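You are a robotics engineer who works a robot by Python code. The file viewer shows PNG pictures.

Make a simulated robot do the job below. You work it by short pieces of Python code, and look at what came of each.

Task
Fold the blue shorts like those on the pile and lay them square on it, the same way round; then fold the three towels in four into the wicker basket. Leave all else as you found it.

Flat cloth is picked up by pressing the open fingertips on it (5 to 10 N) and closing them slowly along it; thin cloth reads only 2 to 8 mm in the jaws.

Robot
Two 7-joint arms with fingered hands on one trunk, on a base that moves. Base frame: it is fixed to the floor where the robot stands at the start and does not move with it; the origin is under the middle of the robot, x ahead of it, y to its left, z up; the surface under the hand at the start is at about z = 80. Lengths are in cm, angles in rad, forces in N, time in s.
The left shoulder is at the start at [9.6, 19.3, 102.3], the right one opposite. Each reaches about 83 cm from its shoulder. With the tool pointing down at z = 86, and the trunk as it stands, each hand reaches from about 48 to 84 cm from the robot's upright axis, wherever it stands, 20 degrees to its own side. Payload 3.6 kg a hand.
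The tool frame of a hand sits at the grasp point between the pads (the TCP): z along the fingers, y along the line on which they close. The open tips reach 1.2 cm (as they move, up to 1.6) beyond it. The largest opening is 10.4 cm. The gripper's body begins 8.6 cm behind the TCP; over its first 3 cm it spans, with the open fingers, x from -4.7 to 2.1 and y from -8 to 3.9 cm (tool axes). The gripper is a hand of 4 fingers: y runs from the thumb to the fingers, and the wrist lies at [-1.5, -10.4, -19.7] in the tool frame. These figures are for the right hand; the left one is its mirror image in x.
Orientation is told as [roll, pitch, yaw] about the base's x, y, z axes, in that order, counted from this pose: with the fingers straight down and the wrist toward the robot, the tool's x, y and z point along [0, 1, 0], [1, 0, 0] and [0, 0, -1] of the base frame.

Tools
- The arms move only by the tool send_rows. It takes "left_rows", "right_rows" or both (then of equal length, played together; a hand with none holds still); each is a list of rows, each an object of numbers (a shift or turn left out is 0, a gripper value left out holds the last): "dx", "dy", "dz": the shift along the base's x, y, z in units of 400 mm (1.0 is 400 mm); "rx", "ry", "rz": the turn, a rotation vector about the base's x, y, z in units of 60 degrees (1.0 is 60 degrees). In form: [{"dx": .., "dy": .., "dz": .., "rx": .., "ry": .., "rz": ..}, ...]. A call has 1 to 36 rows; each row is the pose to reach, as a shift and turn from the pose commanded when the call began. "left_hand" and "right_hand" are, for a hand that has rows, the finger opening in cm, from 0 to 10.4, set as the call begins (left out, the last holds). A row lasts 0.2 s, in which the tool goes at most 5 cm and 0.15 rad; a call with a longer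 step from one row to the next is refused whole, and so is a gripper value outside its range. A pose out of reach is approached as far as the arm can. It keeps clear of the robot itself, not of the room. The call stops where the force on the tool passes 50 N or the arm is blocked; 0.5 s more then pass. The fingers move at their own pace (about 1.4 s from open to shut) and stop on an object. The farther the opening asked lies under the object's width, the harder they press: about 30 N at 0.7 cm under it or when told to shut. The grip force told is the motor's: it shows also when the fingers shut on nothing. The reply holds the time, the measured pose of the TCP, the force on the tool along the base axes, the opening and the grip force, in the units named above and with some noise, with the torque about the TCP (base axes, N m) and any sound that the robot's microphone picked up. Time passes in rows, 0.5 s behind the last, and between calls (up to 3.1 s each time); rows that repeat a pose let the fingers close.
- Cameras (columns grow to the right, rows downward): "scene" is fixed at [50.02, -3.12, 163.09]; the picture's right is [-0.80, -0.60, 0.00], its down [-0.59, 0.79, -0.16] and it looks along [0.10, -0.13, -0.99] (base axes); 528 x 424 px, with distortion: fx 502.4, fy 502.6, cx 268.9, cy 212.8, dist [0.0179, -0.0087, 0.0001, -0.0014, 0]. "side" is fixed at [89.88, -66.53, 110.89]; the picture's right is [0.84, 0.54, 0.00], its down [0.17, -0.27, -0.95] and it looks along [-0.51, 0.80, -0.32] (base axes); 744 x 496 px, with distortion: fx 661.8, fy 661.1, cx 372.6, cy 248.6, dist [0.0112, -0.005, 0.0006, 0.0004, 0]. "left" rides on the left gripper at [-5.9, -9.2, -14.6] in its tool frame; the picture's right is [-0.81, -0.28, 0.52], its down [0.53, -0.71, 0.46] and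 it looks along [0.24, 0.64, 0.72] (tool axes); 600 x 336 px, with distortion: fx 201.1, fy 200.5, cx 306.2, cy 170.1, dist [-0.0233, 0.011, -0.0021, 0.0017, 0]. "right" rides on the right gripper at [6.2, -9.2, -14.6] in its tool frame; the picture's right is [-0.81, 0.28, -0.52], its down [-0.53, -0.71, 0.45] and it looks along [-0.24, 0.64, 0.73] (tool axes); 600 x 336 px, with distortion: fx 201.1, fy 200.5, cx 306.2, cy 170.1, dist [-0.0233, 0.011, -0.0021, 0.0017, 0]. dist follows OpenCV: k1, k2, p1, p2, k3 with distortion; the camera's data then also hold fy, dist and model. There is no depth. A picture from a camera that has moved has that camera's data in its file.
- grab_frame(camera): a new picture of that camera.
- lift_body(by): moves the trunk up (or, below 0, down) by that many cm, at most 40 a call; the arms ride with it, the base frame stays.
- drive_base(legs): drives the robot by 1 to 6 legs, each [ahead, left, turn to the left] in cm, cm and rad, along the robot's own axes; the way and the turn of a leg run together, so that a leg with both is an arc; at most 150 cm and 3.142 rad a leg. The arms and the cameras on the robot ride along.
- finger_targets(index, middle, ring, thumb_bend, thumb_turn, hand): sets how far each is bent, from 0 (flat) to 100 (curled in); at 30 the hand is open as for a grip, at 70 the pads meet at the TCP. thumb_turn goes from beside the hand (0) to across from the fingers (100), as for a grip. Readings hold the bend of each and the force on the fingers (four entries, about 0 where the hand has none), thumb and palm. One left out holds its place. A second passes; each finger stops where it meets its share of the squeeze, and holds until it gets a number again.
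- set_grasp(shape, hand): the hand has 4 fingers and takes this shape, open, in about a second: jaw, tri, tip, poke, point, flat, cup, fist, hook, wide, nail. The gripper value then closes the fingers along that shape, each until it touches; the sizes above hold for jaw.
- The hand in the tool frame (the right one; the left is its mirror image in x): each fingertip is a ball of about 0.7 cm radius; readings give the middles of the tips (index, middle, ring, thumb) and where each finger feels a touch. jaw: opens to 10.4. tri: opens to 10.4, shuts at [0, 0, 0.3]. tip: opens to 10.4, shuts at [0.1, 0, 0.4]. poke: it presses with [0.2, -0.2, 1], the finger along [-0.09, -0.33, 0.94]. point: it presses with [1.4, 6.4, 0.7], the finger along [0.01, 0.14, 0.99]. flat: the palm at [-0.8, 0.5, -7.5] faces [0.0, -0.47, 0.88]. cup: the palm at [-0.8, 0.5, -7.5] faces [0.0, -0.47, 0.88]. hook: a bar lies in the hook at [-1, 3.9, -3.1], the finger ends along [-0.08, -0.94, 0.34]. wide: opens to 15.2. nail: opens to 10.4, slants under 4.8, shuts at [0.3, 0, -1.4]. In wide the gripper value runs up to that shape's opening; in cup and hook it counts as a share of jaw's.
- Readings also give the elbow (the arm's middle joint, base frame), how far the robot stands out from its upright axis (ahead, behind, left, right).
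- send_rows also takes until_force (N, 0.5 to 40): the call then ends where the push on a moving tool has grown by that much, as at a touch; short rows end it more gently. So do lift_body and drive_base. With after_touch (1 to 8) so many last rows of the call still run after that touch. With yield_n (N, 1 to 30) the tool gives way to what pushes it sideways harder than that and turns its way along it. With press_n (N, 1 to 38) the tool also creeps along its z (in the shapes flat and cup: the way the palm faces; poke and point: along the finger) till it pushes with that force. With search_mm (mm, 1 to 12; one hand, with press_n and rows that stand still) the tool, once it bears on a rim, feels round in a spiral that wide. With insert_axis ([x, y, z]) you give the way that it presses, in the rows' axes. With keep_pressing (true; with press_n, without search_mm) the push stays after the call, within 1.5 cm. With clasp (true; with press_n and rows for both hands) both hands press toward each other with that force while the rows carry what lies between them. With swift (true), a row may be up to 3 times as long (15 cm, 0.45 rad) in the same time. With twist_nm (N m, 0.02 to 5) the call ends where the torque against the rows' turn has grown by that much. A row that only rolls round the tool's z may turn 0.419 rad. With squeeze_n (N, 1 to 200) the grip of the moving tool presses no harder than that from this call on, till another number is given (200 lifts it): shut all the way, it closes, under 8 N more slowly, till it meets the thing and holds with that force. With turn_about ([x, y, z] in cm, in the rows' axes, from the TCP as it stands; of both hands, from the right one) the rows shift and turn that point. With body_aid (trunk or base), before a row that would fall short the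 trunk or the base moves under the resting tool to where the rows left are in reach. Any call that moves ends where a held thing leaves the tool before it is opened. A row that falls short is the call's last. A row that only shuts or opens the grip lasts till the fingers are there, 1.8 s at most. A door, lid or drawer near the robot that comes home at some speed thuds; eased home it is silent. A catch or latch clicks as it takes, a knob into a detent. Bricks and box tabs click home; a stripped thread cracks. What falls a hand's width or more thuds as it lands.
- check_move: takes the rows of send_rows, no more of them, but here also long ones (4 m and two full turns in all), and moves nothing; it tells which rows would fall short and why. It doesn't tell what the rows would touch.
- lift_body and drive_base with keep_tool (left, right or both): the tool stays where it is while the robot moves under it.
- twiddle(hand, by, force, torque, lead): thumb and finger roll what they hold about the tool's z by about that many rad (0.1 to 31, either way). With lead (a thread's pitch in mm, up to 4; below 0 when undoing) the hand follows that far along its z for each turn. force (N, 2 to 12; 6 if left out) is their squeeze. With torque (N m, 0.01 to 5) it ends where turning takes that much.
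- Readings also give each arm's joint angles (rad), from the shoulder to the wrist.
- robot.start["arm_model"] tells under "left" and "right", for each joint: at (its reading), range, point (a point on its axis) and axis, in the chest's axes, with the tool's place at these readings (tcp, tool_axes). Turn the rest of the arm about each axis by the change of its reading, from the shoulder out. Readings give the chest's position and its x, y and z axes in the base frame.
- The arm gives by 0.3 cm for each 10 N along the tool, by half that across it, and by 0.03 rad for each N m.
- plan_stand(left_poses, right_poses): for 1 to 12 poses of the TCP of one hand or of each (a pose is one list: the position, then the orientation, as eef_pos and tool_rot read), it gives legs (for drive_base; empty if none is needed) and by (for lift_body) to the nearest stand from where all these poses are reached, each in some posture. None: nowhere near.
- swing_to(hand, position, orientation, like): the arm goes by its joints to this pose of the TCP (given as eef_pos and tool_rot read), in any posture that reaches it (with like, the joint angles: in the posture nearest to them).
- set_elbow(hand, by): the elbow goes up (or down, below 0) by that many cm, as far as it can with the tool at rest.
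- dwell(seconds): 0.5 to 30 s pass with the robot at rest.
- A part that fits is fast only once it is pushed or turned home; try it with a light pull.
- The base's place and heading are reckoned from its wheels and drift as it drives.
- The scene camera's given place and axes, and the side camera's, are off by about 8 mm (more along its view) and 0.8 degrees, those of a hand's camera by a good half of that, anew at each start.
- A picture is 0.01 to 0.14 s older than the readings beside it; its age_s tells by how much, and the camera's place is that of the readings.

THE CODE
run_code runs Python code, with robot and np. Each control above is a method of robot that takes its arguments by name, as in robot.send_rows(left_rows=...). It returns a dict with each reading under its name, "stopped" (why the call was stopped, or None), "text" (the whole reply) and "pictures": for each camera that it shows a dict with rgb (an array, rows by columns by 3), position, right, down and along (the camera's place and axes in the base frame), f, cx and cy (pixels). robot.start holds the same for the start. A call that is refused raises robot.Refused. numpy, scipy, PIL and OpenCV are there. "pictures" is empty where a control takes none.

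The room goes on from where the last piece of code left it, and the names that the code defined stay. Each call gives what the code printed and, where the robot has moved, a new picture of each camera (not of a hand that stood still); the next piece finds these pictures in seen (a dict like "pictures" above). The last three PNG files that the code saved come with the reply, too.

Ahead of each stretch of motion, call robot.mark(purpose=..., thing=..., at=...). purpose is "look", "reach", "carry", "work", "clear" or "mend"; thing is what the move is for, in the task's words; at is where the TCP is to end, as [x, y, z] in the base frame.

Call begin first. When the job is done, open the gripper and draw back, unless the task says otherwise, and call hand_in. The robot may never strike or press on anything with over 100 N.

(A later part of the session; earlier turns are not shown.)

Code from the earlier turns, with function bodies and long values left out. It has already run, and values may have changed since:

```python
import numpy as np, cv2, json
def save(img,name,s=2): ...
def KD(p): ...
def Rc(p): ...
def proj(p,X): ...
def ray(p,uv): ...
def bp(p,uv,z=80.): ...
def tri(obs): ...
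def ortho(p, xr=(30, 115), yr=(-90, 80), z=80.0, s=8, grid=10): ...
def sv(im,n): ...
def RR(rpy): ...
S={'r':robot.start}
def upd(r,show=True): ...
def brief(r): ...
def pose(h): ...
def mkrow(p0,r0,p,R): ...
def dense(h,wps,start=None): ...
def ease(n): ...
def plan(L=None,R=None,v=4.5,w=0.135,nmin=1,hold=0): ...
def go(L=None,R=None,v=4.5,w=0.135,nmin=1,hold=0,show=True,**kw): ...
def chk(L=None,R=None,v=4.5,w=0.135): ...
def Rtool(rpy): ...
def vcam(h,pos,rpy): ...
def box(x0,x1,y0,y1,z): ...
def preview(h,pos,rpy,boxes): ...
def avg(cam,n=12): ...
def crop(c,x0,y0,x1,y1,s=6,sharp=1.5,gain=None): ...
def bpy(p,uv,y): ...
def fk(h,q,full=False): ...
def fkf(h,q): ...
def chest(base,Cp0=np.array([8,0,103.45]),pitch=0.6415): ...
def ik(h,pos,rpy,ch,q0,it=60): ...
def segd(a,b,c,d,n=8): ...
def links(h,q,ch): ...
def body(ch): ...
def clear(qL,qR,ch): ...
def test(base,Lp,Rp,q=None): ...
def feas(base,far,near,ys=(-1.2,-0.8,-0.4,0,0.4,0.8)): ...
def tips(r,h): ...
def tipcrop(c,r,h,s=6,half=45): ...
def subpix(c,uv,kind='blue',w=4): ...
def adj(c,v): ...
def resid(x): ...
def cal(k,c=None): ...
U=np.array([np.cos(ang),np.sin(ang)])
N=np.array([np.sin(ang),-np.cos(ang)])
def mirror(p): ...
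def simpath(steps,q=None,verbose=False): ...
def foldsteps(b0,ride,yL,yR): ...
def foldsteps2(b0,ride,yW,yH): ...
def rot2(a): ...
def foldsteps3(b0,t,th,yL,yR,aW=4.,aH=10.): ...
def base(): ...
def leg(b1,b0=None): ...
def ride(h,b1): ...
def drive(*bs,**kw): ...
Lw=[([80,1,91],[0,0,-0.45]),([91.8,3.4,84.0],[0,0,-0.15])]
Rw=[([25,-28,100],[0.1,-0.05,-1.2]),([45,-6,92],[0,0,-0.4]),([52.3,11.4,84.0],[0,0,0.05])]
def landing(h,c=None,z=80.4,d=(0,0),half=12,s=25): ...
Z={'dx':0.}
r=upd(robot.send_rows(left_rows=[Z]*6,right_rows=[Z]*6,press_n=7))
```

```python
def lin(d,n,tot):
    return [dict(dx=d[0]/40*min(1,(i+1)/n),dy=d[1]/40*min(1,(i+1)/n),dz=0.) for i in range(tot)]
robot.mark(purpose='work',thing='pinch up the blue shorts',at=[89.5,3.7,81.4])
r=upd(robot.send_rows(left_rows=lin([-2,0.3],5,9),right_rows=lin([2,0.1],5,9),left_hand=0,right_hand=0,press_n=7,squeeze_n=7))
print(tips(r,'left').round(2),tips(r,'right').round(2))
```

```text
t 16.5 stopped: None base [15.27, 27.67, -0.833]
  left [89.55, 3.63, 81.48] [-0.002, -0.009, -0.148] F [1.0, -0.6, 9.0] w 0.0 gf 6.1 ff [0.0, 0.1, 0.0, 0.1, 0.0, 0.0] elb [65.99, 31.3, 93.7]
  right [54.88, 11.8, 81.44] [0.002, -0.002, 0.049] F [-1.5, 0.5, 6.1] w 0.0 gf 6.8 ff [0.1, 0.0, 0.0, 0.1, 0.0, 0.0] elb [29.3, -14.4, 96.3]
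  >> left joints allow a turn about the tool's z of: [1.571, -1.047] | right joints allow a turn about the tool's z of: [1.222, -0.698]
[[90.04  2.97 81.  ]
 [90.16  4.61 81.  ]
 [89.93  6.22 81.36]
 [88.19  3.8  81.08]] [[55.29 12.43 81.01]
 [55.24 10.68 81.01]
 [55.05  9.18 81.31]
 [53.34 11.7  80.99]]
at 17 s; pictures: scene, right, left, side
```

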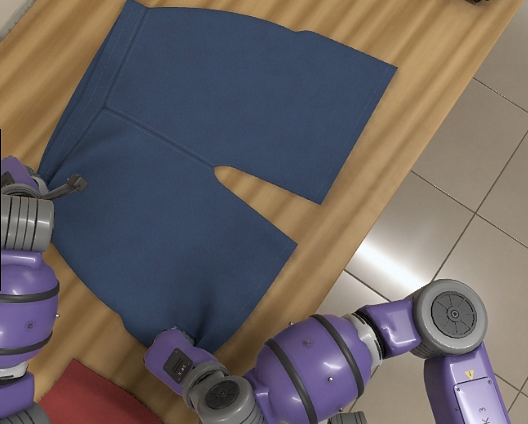

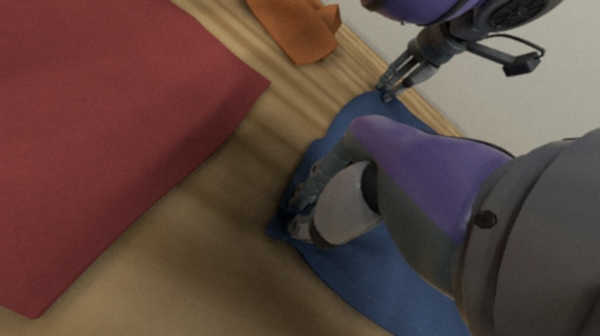

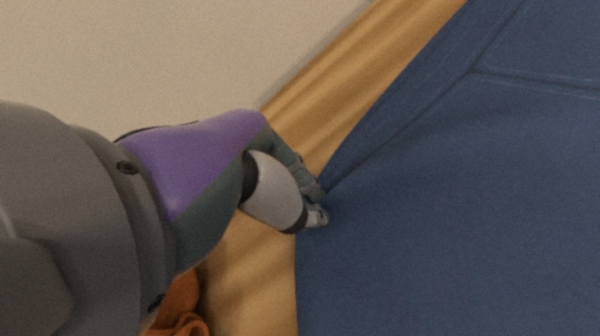

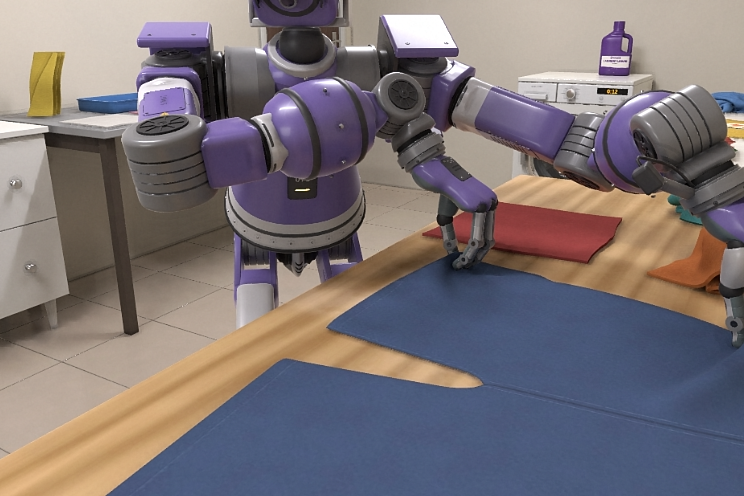

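```python
gW=np.array([89.5,3.6]); gH=np.array([54.9,11.8])
W1=gW+3.5*N; H1=gH+9*N
robot.mark(purpose='work',thing='fold the blue shorts lengthwise',at=[*W1,91.5])
Lw=[([*(gW+0.3*N),84.5],[0,0,-0.15]),([*W1,91.5],[0,0,-0.15])]; Rw=[([*(gH+1*N),85.5],[0,0,0.05]),([*H1,96],[0,0,-0.05])]
r=go(L=Lw,R=Rw,v=2.8,squeeze_n=20,left_hand=0,right_hand=0)
```

```text
t 18.9 stopped: None base [15.27, 27.67, -0.833]
  left [89.75, 0.2, 90.93] [0.009, 0.007, -0.157] F [-0.7, -0.1, -1.1] w 0.0 gf 20.2 ff [0.0, 0.0, 0.1, 0.0, 0.1, 0.0] elb [66.1, 25.7, 98.8]
  right [55.71, 2.81, 95.73] [0.003, 0.004, -0.047] F [-0.7, 0.2, 0.5] w 0.0 gf 19.7 ff [0.0, 0.0, 0.0, 0.0, 0.0, 0.1] elb [26.6, -17.4, 104.4]
  >> left joints allow a turn about the tool's z of: [1.222, -0.698] | right joints allow a turn about the tool's z of: [2.094, -0.524]
at 19 s; pictures: scene, right, left, side
```

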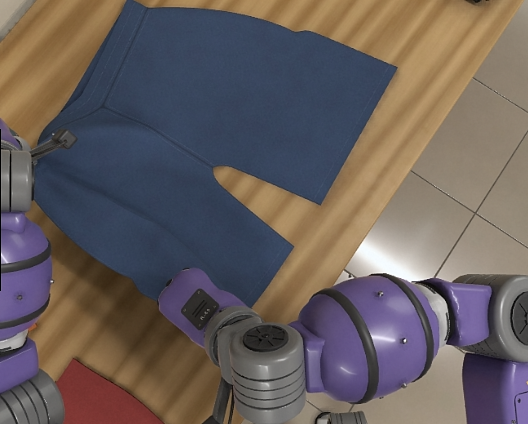

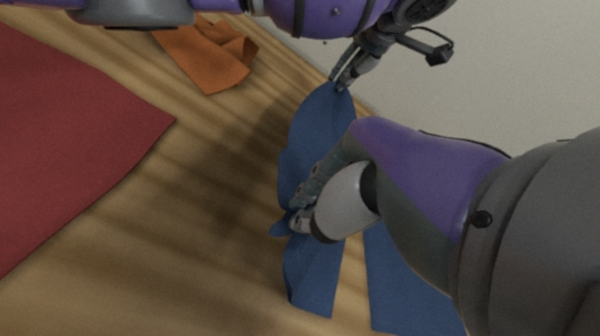

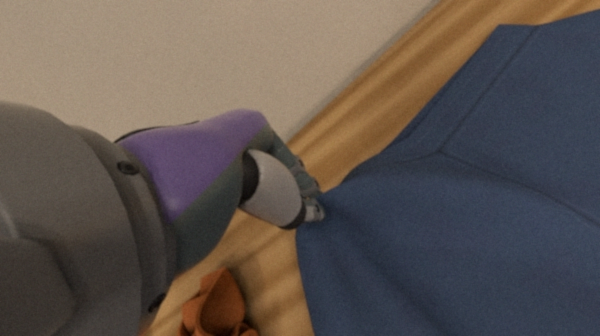

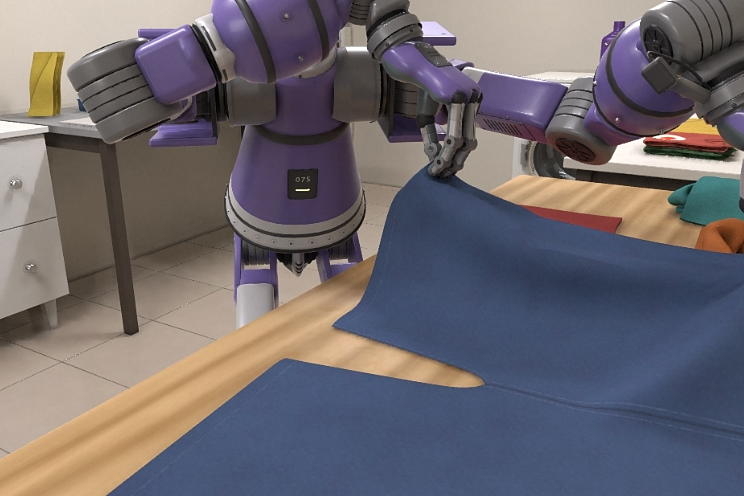

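```python
def curq(): return {h:np.array(S['r'][h+'_joint angles']) for h in('left','right')}
W1=gW+8.5*N; H1=gH+16*N; b0=base(); m=(W1+H1)/2
for t,th in((22,0.23),(22,0.3)):
    Tf=lambda p: m+t*N+rot2(th)@(np.array(p[:2])-m)
    b1=[*Tf(b0),b0[2]+th]; W2=Tf(W1); H2=Tf(H1); We=mirror(gW)+N; He=mirror(gH)+N
    s=[(b0,[*W1,94.7,0,0,-0.15],[*H1,105.5,0,0,-0.1]),(b1,[*W2,94.7,0,0,-0.15+th],[*H2,105.5,0,0,-0.1+th]),(b1,[*We,82.5,0,0,0.25],[*He,82.5,0,0,0.1])]
    print(simpath(s,curq(),True),W2,H2,We,He)
_=chk(L=[([*W1,94.7],[0,0,-0.15])],R=[([*H1,105.5],[0,0,-0.1])])
print(S['r']['chest position'])
```

```text
[15.3 27.7 -0.8] [ 2.2  0.4 -0.9  0.8  0.5 -1.6  0.8] [ 2.4  0.2 -1.1  1.6 -1.8  1.6 -2.5] [10.7  7.9]
[11.6 -8.3 -0.6] [ 2.2  0.4 -0.9  0.8  0.5 -1.6  0.8] [ 2.4  0.2 -1.1  1.6 -1.8  1.6 -2.5] [10.7  7.9]
[11.6 -8.3 -0.6] [ 2.2  0.  -1.   0.   0.4 -1.2  1. ] [ 1.9  0.6 -1.2  1.6 -2.   1.2 -2.9] [15.5 15.5]
(np.float64(3.0), np.float64(7.9), np.float64(95.7)) [ 92.06091695 -22.88784154] [ 58.9045171  -29.89679805] [ 92.99283848 -32.6745145 ] [ 60.59317169 -47.32584865]
[15.3 27.7 -0.8] [ 2.2  0.4 -0.9  0.8  0.5 -1.6  0.8] [ 2.4  0.2 -1.1  1.6 -1.8  1.6 -2.5] [10.7  7.9]
[ 10.5 -12.8  -0.5] [ 2.2  0.4 -0.9  0.8  0.5 -1.6  0.8] [ 2.4  0.2 -1.1  1.6 -1.8  1.6 -2.5] [10.7  7.9]
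[ 10.5 -12.8  -0.5] [ 2.2  0.  -1.   0.1  0.4 -1.1  0.9] [ 1.9  0.6 -1.2  1.7 -2.   1.2 -2.7] [14.4 15.5]
(np.float64(2.9), np.float64(7.9), np.float64(95.7)) [ 91.77520375 -21.7368975 ] [ 59.1902303  -31.04774209] [ 92.99283848 -32.6745145 ] [ 60.59317169 -47.32584865]
4 rows: every row is in reach
left fingertips at the last pose, as now bent (base frame): [[90.7, -5.5, 94.2], [90.9, -4.0, 94.3], [90.7, -2.2, 94.6], [89.6, -4.7, 94.4]]
right fingertips at the last pose, as now bent (base frame): [[56.9, -3.6, 105.0], [56.8, -5.4, 105.0], [56.1, -6.9, 105.4], [55.4, -4.1, 105.2]]
[20.6, 21.47, 103.34]
at 20 s; pictures: scene, side
```

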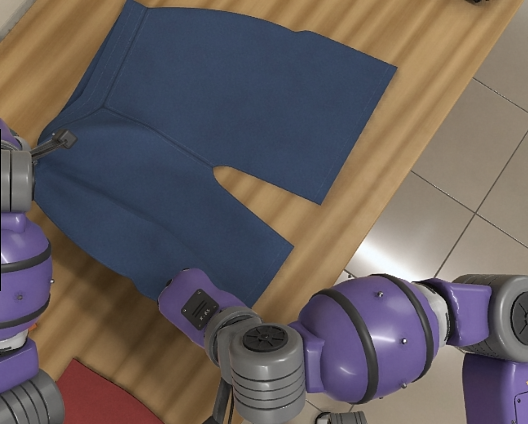

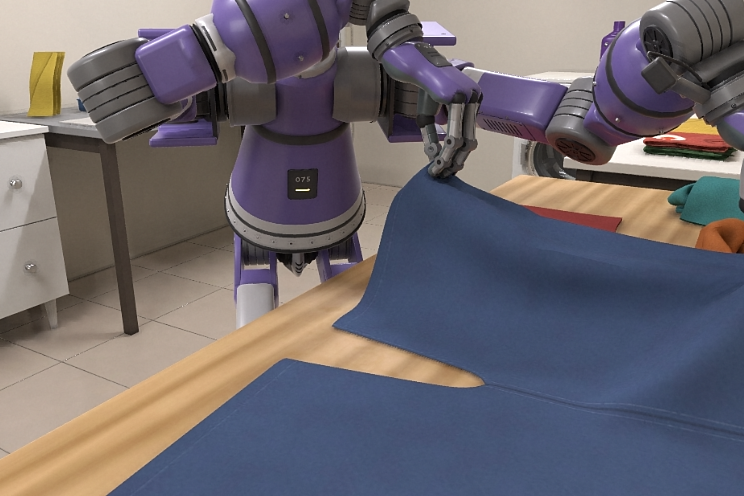

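```python
W1=gW+8.5*N-1.2*U; H1=gH+16*N-1.2*U; m=(W1+H1)/2; t,th=22.5,0.3
Tf=lambda p: m+t*N+3*U+rot2(th)@(np.array(p[:2])-m)
b1=[*Tf(b0),b0[2]+th]; W2=Tf(W1); H2=Tf(H1)
s=[(b0,[*W1,94.5,0,0,-0.15],[*H1,105.3,0,0,-0.1]),(b1,[*W2,94.5,0,0,-0.15+th],[*H2,105.3,0,0,-0.1+th]),(b1,[*We,82.5,0,-0.15,0.2],[*He,82.5,0,0,0.1])]
res=simpath(s,curq(),True); print(res,W2,H2)
assert res[0]<0.3
robot.mark(purpose='work',thing='fold the blue shorts lengthwise',at=[*W2,94.5])
r=go(L=[([*W1,94.5],[0,0,-0.15])],R=[([*H1,105.3],[0,0,-0.1])],v=3.2)
r=drive(b1)
```

```text
[15.3 27.7 -0.8] [ 2.2  0.5 -0.9  0.9  0.5 -1.6  0.8] [ 2.4  0.2 -1.   1.6 -1.8  1.6 -2.5] [11.4  7.7]
[ 13.4 -12.7  -0.5] [ 2.2  0.5 -0.9  0.9  0.5 -1.6  0.8] [ 2.4  0.2 -1.   1.6 -1.8  1.6 -2.5] [11.4  7.7]
[ 13.4 -12.7  -0.5] [ 2.   0.2 -1.   0.7  0.3 -1.4  1.1] [ 1.9  0.7 -1.2  1.8 -2.   1.2 -2.7] [15.2 21.6]
(np.float64(0.0), np.float64(7.7), np.float64(95.4)) [ 93.61483979 -22.06207325] [ 61.02986633 -31.37291783]
t 21.2 stopped: None base [15.27, 27.67, -0.833]
  left [89.13, -5.01, 94.5] [-0.003, -0.002, -0.148] F [-1.3, 0.0, -0.4] w 0.0 gf 20.1 ff [0.1, 0.1, 0.1, 0.0, 0.0, 0.0] elb [64.3, 20.0, 102.4]
  right [55.24, -4.23, 105.3] [-0.003, -0.002, -0.1] F [0.4, 0.8, -0.3] w 0.0 gf 19.8 ff [0.0, 0.1, 0.0, 0.0, 0.1, 0.0] elb [24.3, -18.1, 109.4]
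  >> left joints allow a turn about the tool's z of: [1.047, -0.524] | right joints allow a turn about the tool's z of: [1.745, -0.349]
t 24.7 stopped: None base [13.08, -13.5, -0.52]
  left [93.37, -21.46, 94.49] [-0.003, -0.002, 0.164] F [-1.1, -0.5, -0.5] w 0.0 gf 19.8 ff [0.0, 0.0, 0.0, 0.1, 0.0, 0.0] elb [62.0, -5.3, 102.4]
  right [60.89, -31.09, 105.26] [-0.005, -0.002, 0.213] F [-0.5, 1.1, 0.0] w 0.0 gf 20.1 ff [0.0, 0.0, 0.0, 0.0, 0.0, 0.0] elb [35.7, -53.8, 109.4]
at 25 s; pictures: scene, right, left, side
```

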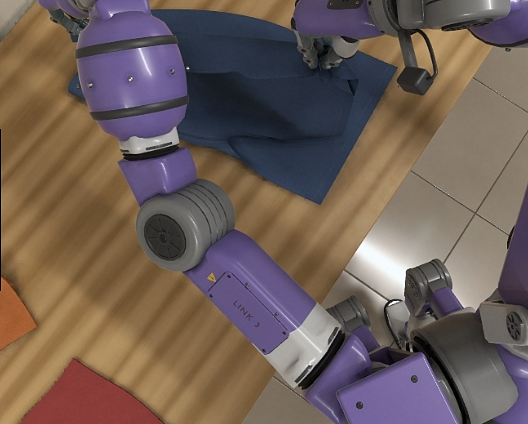

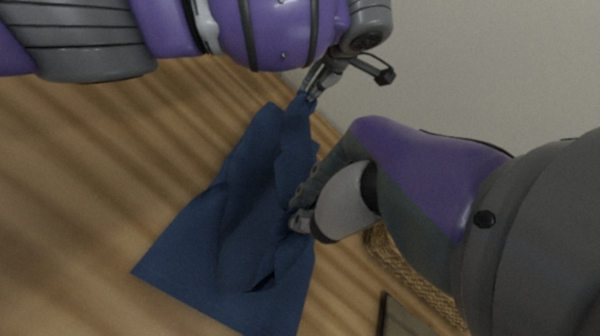

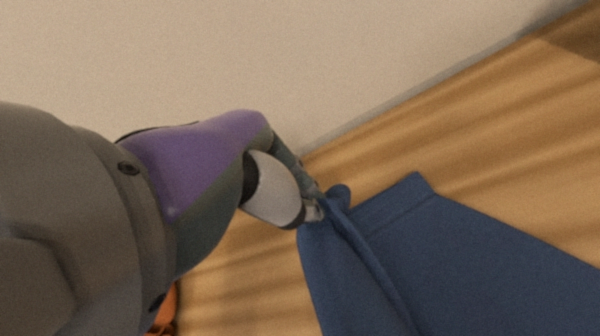

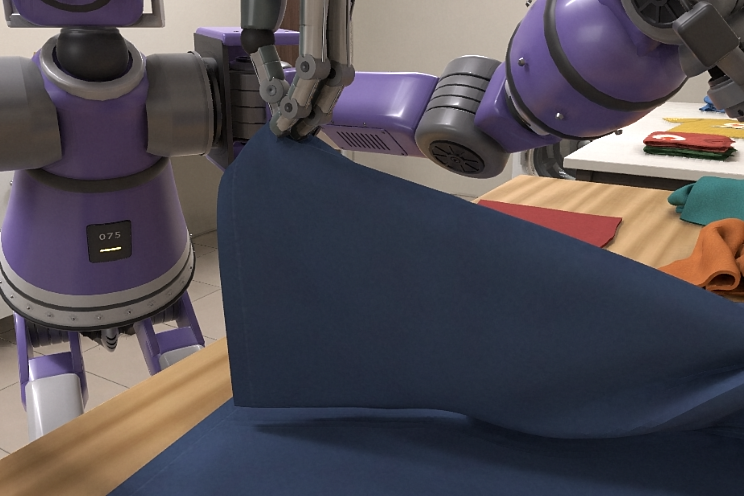

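```python
sv(crop(seen['scene'],150,0,430,220,4,1.0,(10,2.6)),'a.png')
sv(crop(seen['right'],110,80,350,336,4,1.0,(5,3.0)),'b.png')
print(tri([(cal('side'),[235,406]),(cal('scene'),[348,133])]))
c=cal('right')
print('hRi via right',bp(c,subpix(c,(131,272)),80.3).round(1),' scene',bp(cal('scene'),subpix(seen['scene'],(320.5,204.5)),80.3).round(1), 'hRo',bp(cal('scene'),subpix(seen['scene'],(397,67)),80.4).round(1))
```

```text
(array([ 54.93996015, -33.22754218,  82.43414755]), [array([-8.7, -0.8]), array([-4.1,  0.4])])
hRi via right [[ 50.6 -21.4  80.3]]  scene [[ 51.2 -21.4  80.3]] hRo [[ 54.5 -49.5  80.4]]
at 25 s; pictures: a.png, b.png
```

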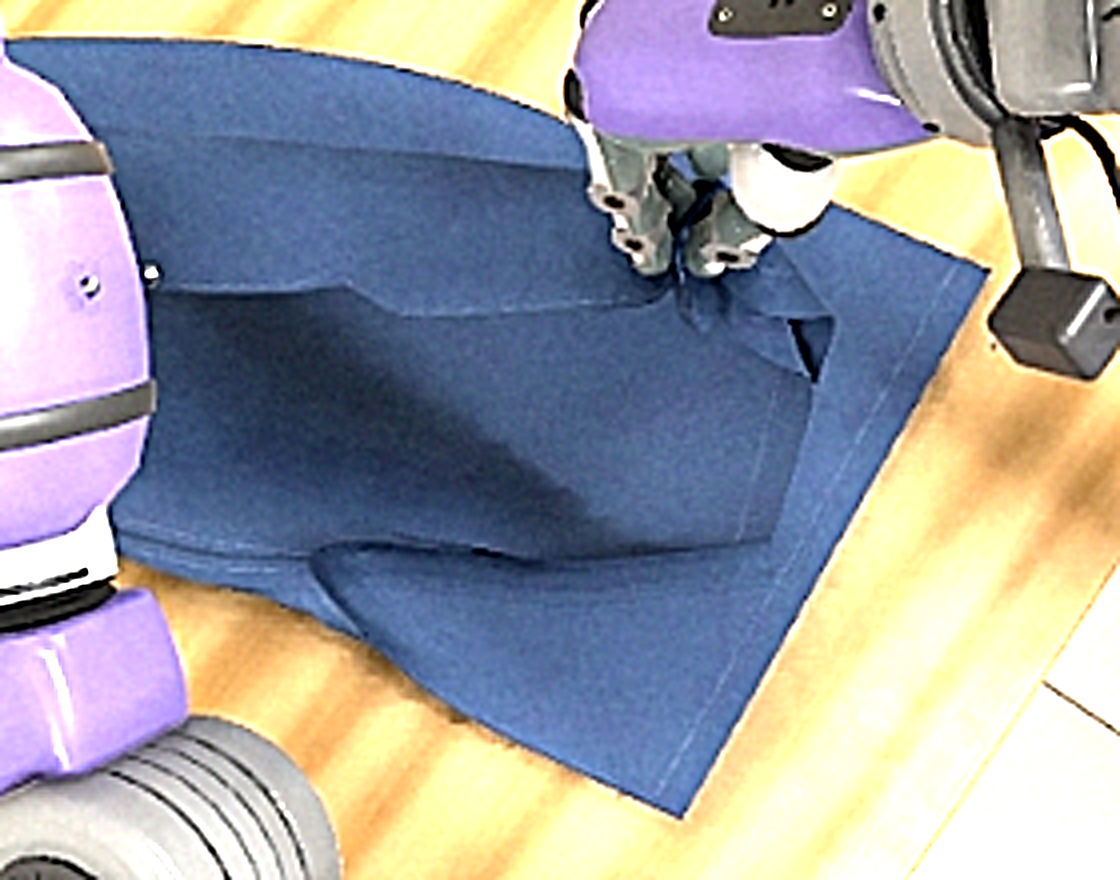

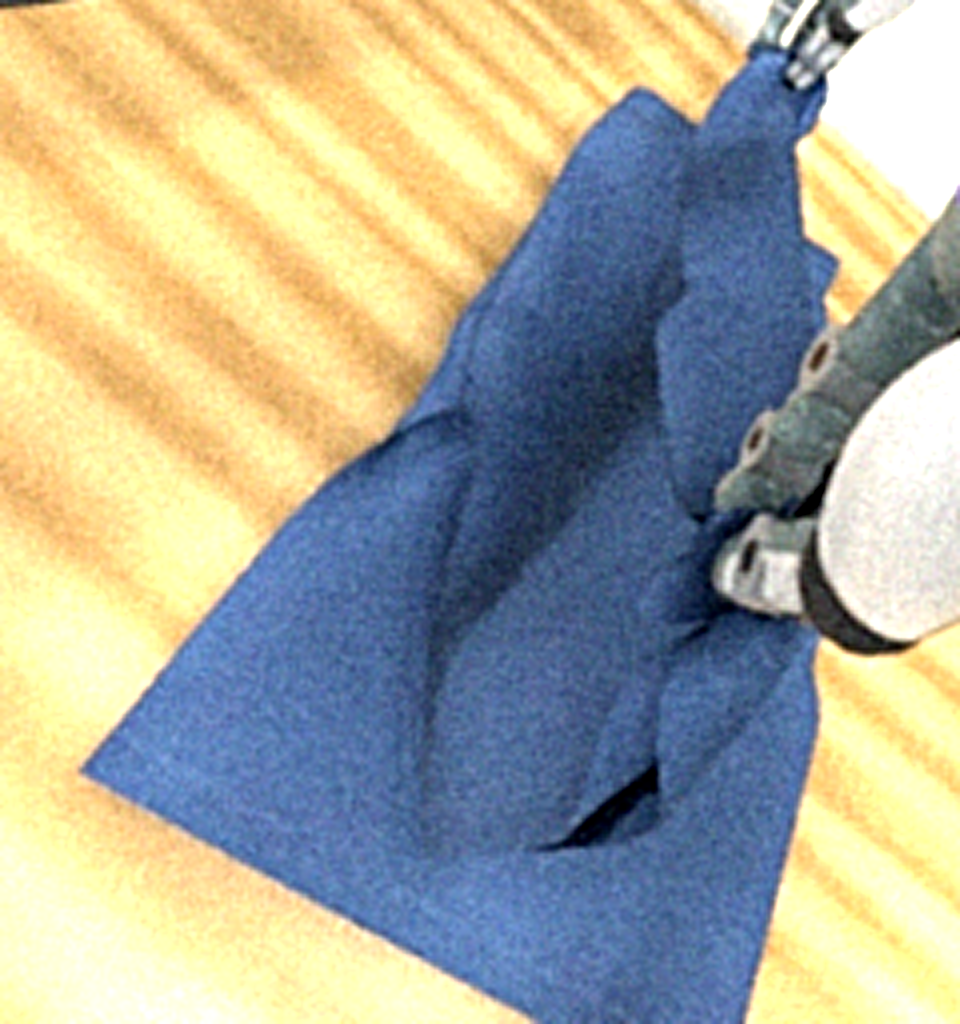

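```python
print(tri([(cal('side'),[235,406]),(cal('scene'),[342.5,135])]))
Lt=([91.3,-18,95.5],[0,0,0.1]); Rt=([57.2,-20,106],[0,0,0.1])
print(simpath([(base(),Lt[0]+Lt[1],Rt[0]+Rt[1])],curq(),True))
r=chk(L=[Lt],R=[Rt])
if 'every row is in reach' in r['text']:
    robot.mark(purpose='work',thing='fold the blue shorts lengthwise: land the inseam',at=Rt[0])
    r=go(L=[Lt],R=[Rt],v=2.2,hold=2)
```

```text
(array([ 55.14539825, -32.79197437,  82.21777798]), [array([-2.7, -0.2]), array([-1.3,  0.1])])
[ 13.1 -13.5  -0.5] [ 2.1  0.6 -0.8  1.1  0.6 -1.7  0.8] [ 2.5 -0.  -1.1  1.7 -1.8  1.7 -2.1] [ 7.9 -0.3]
(np.float64(0.0), np.float64(-0.3), np.float64(100.9))
4 rows: every row is in reach
left fingertips at the last pose, as now bent (base frame): [[91.9, -18.6, 95.0], [91.6, -17.0, 95.1], [91.0, -15.4, 95.4], [90.6, -18.0, 95.2]]
right fingertips at the last pose, as now bent (base frame): [[57.5, -19.4, 105.5], [57.8, -21.2, 105.5], [57.5, -22.8, 105.9], [56.2, -20.1, 105.7]]
t 27.4 stopped: None base [13.09, -13.53, -0.52]
  left [91.31, -18.09, 95.5] [0.0, 0.0, 0.101] F [-1.1, -0.2, -0.6] w 0.0 gf 20.3 ff [0.0, 0.0, 0.0, 0.0, 0.0, 0.0] elb [62.3, -0.6, 100.8]
  right [57.25, -20.11, 106.03] [0.0, -0.002, 0.098] F [-0.5, 0.2, -0.3] w 0.0 gf 19.6 ff [0.1, 0.0, 0.0, 0.0, 0.1, 0.1] elb [38.6, -47.2, 113.0]
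  >> left joints allow a turn about the tool's z of: [1.222, -0.698] | right joints allow a turn about the tool's z of: [0.0, -0.698]
at 27 s; pictures: scene, right, left, side
```

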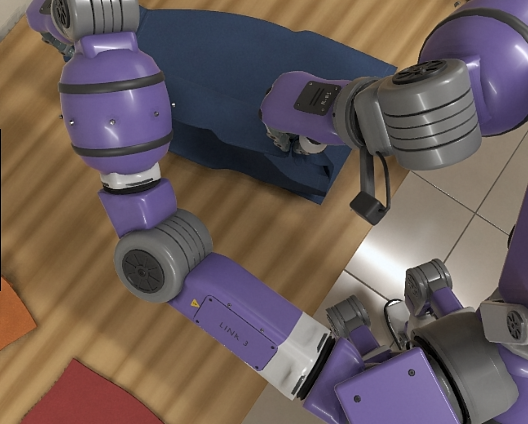

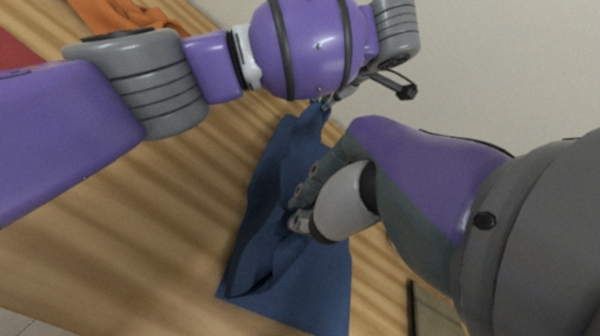

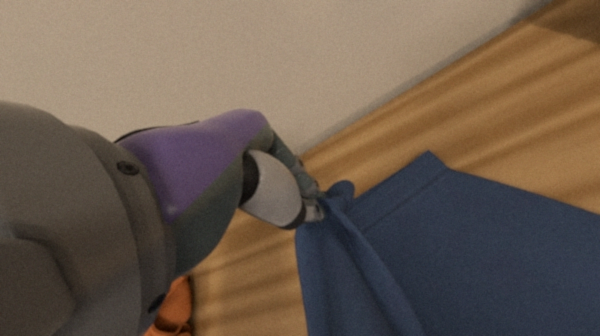

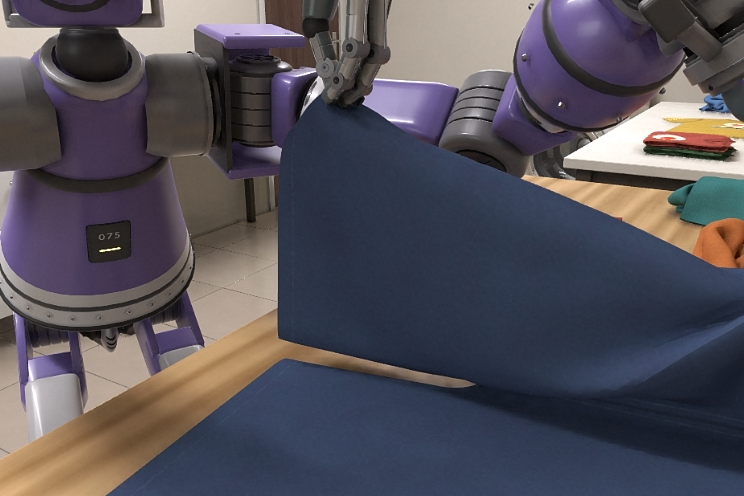

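```python
print(tri([(cal('side'),[279,339]),(cal('scene'),[324,197])]))
Rw=[([57.0,-19.8,103],[0,0,0.1]),([57.4,-23.5,99.3],[0.1,0,0.1]),([58.1,-31,93.7],[0.3,0,0.1]),([59,-39,88],[0.45,0,0.12]),([59.6,-44.5,84.5],[0.5,0,0.15])]
Lw=[([91.4,-19,94.2],[0,0,0.1]),([91.6,-21,92.5],[0.05,-0.03,0.1]),([92,-24.5,89.7],[0.12,-0.1,0.12]),([92.3,-28,86.8],[0.2,-0.17,0.15]),([92.5,-30.5,84.5],[0.25,-0.22,0.15])]
r=chk(L=Lw,R=Rw,v=2)
print(simpath([(base(),a[0]+a[1],b[0]+b[1]) for a,b in zip(Lw,Rw)],curq(),True))
```

```text
(array([ 51.31298196, -22.33370732,  82.7001912 ]), [array([ 0.3, -0. ]), array([0.2, 0. ])])
22 rows: every row is in reach
left fingertips at the last pose, as now bent (base frame): [[93.2, -30.8, 84.0], [92.7, -29.3, 84.5], [92.0, -27.9, 85.1], [91.8, -30.4, 84.1]]
right fingertips at the last pose, as now bent (base frame): [[59.8, -43.6, 84.3], [60.2, -45.2, 83.4], [59.9, -46.7, 83.1], [58.5, -44.4, 84.2]]
[ 13.1 -13.5  -0.5] [ 2.1  0.6 -0.8  1.1  0.6 -1.7  0.8] [ 2.5  0.  -1.1  1.8 -1.8  1.7 -2. ] [ 7.4 -0.6]
[ 13.1 -13.5  -0.5] [ 2.1  0.5 -0.8  1.1  0.5 -1.7  0.8] [ 2.3  0.2 -1.1  1.9 -1.9  1.6 -2. ] [8.7 1.5]
[ 13.1 -13.5  -0.5] [ 2.   0.4 -0.9  1.   0.4 -1.6  0.9] [ 2.1  0.4 -1.1  2.  -1.8  1.4 -2.2] [11.4  9.1]
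[ 13.1 -13.5  -0.5] [ 2.   0.3 -1.   0.8  0.3 -1.6  1. ] [ 1.9  0.6 -1.   1.8 -1.7  1.2 -2.5] [13.4 17.9]
[ 13.1 -13.5  -0.5] [ 2.1  0.2 -1.1  0.6  0.2 -1.5  1. ] [ 1.8  0.7 -1.   1.7 -1.6  1.2 -2.8] [14.3 20.3]
(np.float64(0.0), np.float64(-0.6), np.float64(93.0))
at 29 s; pictures: scene, side
```

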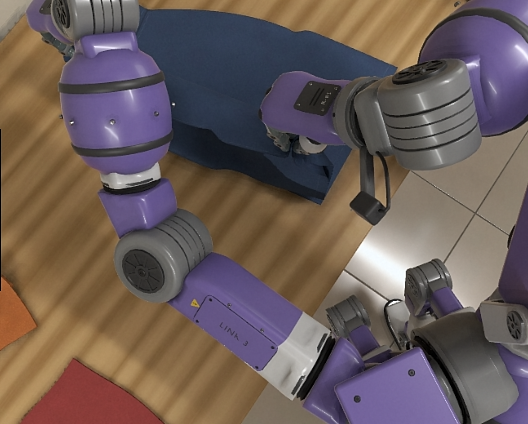

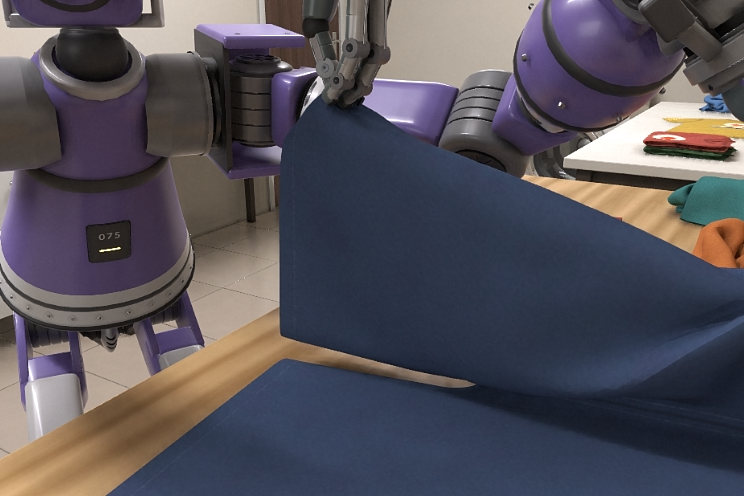

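```python
Rw=[([57.0,-19.3,103.4],[0,0,0.1]),([57.3,-23,100],[0.1,0,0.1]),([58.1,-31,94],[0.3,0,0.1]),([59,-39,88],[0.45,0,0.12]),([59.6,-44.5,84.5],[0.5,0,0.15])]
robot.mark(purpose='work',thing='fold the blue shorts lengthwise',at=Rw[-1][0])
r=go(L=Lw,R=Rw,v=2)
```

```text
t 33.5 stopped: None base [13.09, -13.53, -0.52]
  left [92.46, -30.55, 84.51] [0.25, -0.222, 0.147] F [-1.6, -0.7, -0.5] w 0.0 gf 19.9 ff [0.0, 0.0, 0.0, 0.0, 0.0, 0.0] elb [59.0, -14.9, 98.5]
  right [59.54, -44.44, 84.48] [0.501, 0.003, 0.15] F [1.2, 0.1, 1.0] w 0.0 gf 20.7 ff [0.0, 0.0, 0.1, 0.0, 0.0, 0.1] elb [23.6, -62.5, 93.2]
  >> left joints allow a turn about the tool's z of: [1.222, -0.175] | right joints allow a turn about the tool's z of: [2.618, 0.0]
at 34 s; pictures: scene, right, left, side
```

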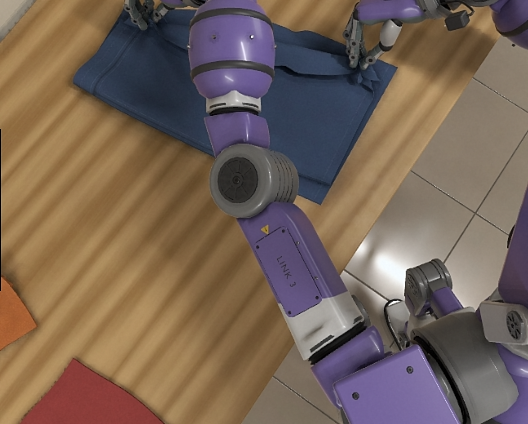

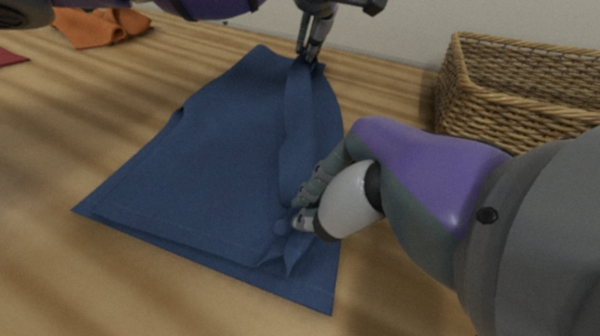

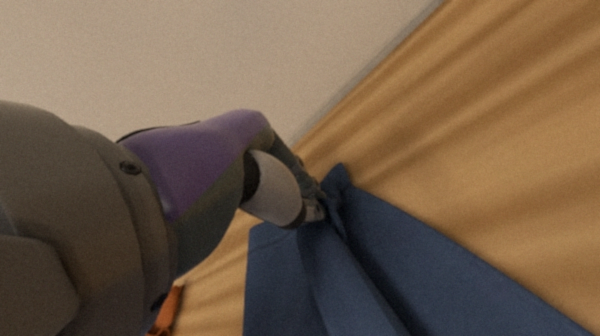

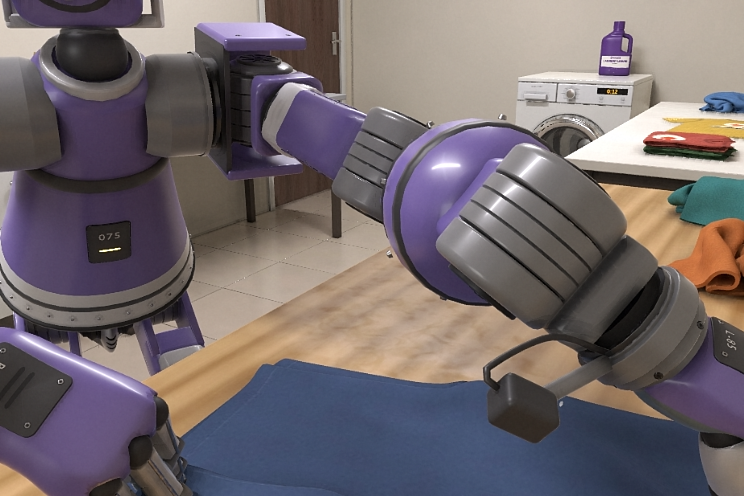

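```python
def bright(im,g=1.8,o=0): return np.clip((im.astype(np.float32)-o)*g,0,255).astype(np.uint8)
def sharp(im,k=1.2,s=5): a=im.astype(np.float32); return np.clip(a+k*(a-cv2.GaussianBlur(a,(0,0),s)),0,255).astype(np.uint8)
c=cal('scene',avg('scene',4)); c2=cal('right',avg('right',8))
sv(np.hstack([bright(ortho(c,(44,104),(-55,-8),81,15,5)),bright(ortho(c2,(44,104),(-55,-8),81,15,5))]),'a.png')
sv(crop(c2,200,30,380,325,4,1.0,(5,2.4)),'b.png')
```

```text
time None None
time None None
at 34 s; pictures: a.png, b.png
```

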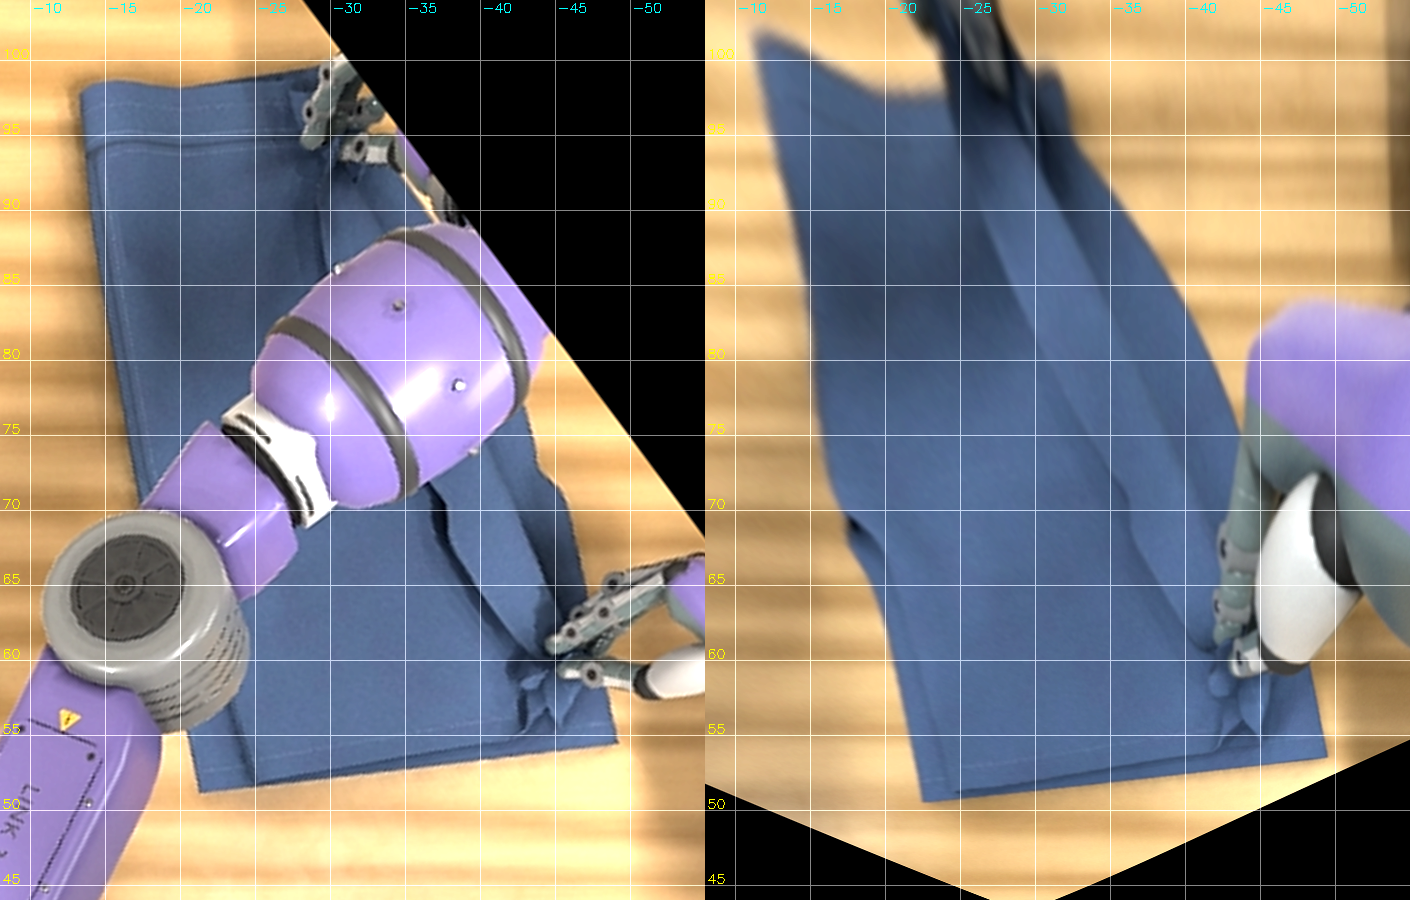

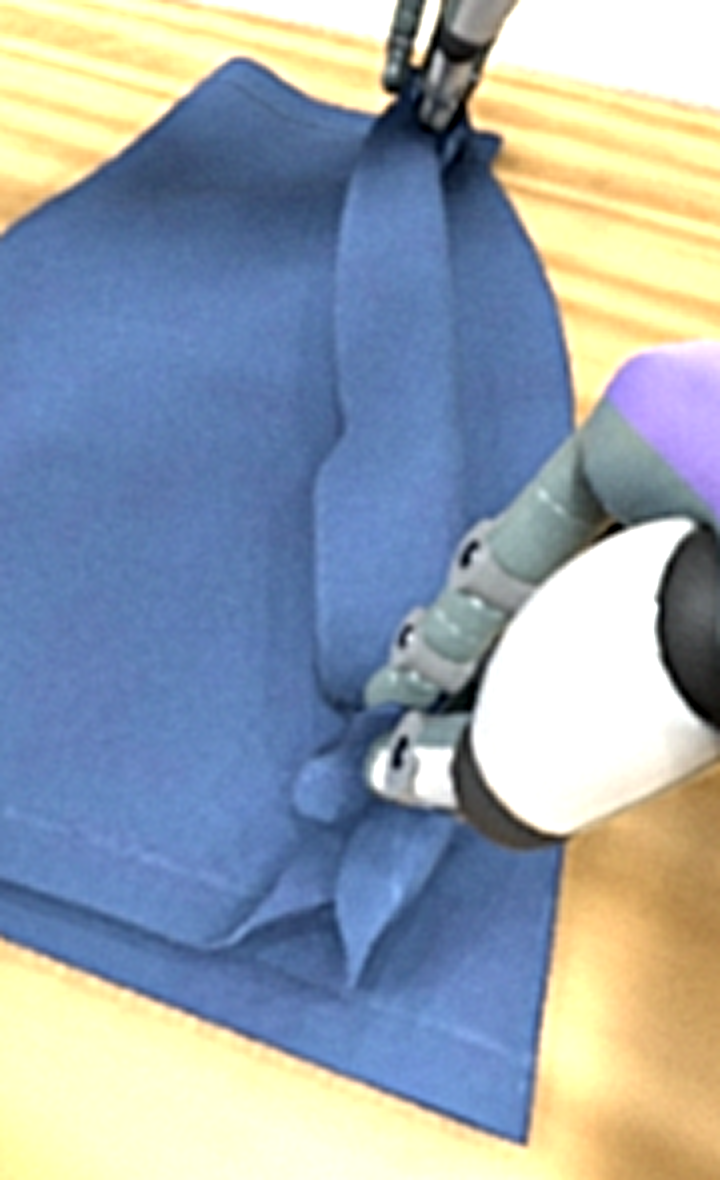

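```python
robot.mark(purpose='clear',thing='the blue shorts',at=[59.4,-43.6,84])
r=go(L=[([92.6,-30.5,84.0],None)],R=[([59.2,-43.6,84.0],None)],nmin=2,hold=2,left_hand=4.5,right_hand=4.5)
c2=cal('right'); sv(crop(c2,200,30,380,325,3,1.0,(5,2.4)),'b.png')
```

```text
t 35.2 stopped: None base [13.09, -13.53, -0.52]
  left [92.66, -30.47, 83.99] [0.25, -0.222, 0.147] F [-0.2, -0.1, -0.4] w 4.46 gf 0.0 ff [0.1, 0.0, 0.1, 0.0, 0.1, 0.0] elb [58.9, -15.1, 98.4]
  right [59.19, -43.65, 83.97] [0.499, 0.005, 0.148] F [-0.1, -0.7, 1.8] w 4.5 gf 0.1 ff [0.0, 0.0, 0.0, 0.0, 0.0, 0.0] elb [23.4, -62.5, 92.9]
  >> left joints allow a turn about the tool's z of: [1.222, -0.175] | right joints allow a turn about the tool's z of: [2.793, 0.0]
at 35 s; pictures: scene, right, left, side, b.png
```

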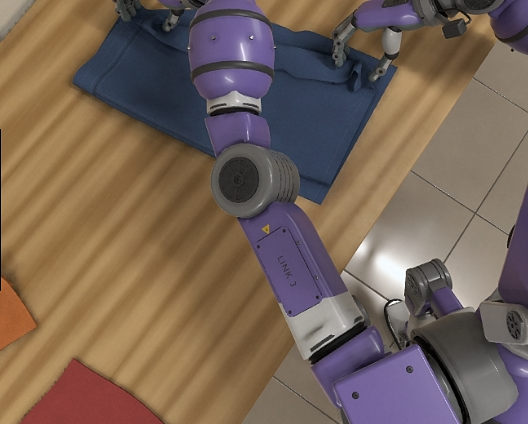

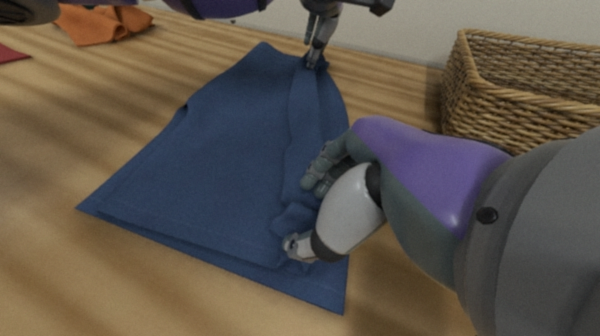

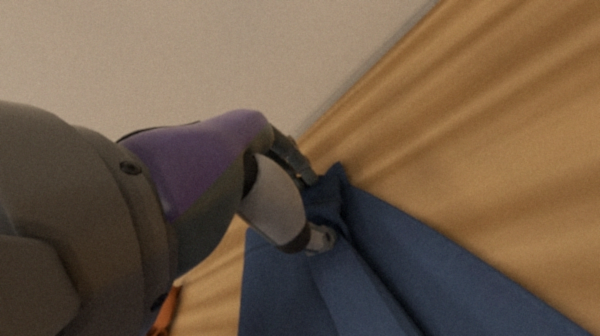

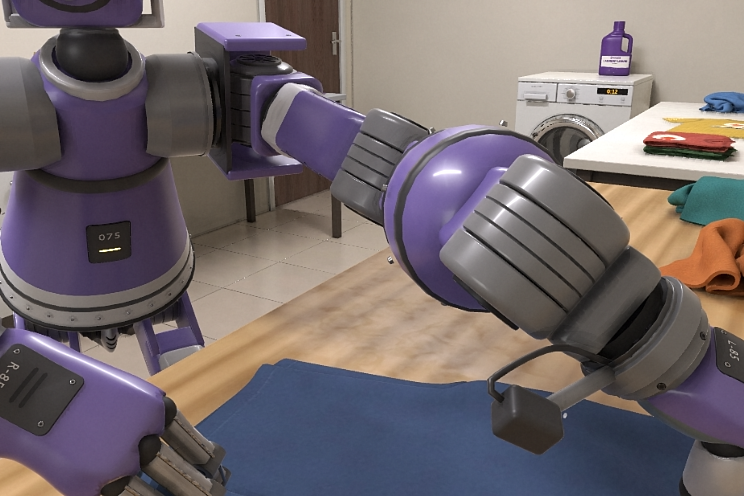

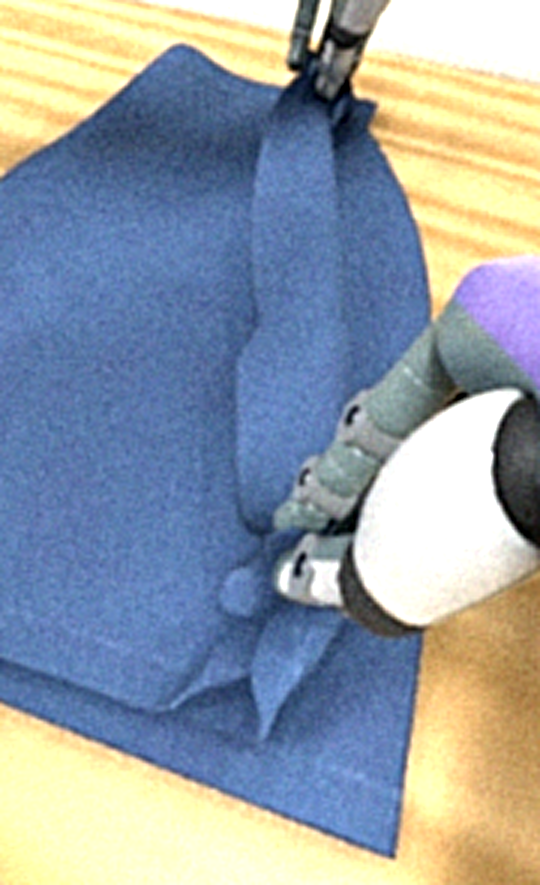

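```python
def fresh(k,n=4):
    fs=[robot.grab_frame(camera=k) for i in range(n)]
    c=dict(fs[-1]['pictures'][k]); c['f32']=np.mean([f['pictures'][k]['rgb'].astype(np.float32) for f in fs],0); c['rgb']=np.clip(c['f32']+.5,0,255).astype(np.uint8)
    return cal(k,c)
c=fresh('scene'); c2=fresh('right',8); c3=fresh('left',8)
sv(crop(c,100,0,420,130,4,1.0,(5,2.2)),'a.png')
sv(np.hstack([crop(c2,220,30,380,325,3,1.0,(5,2.4)),crop(c3,230,41,450,336,3,1.0,(5,2.6))]),'b.png')
```

```text
at 35 s; pictures: a.png, b.png
```

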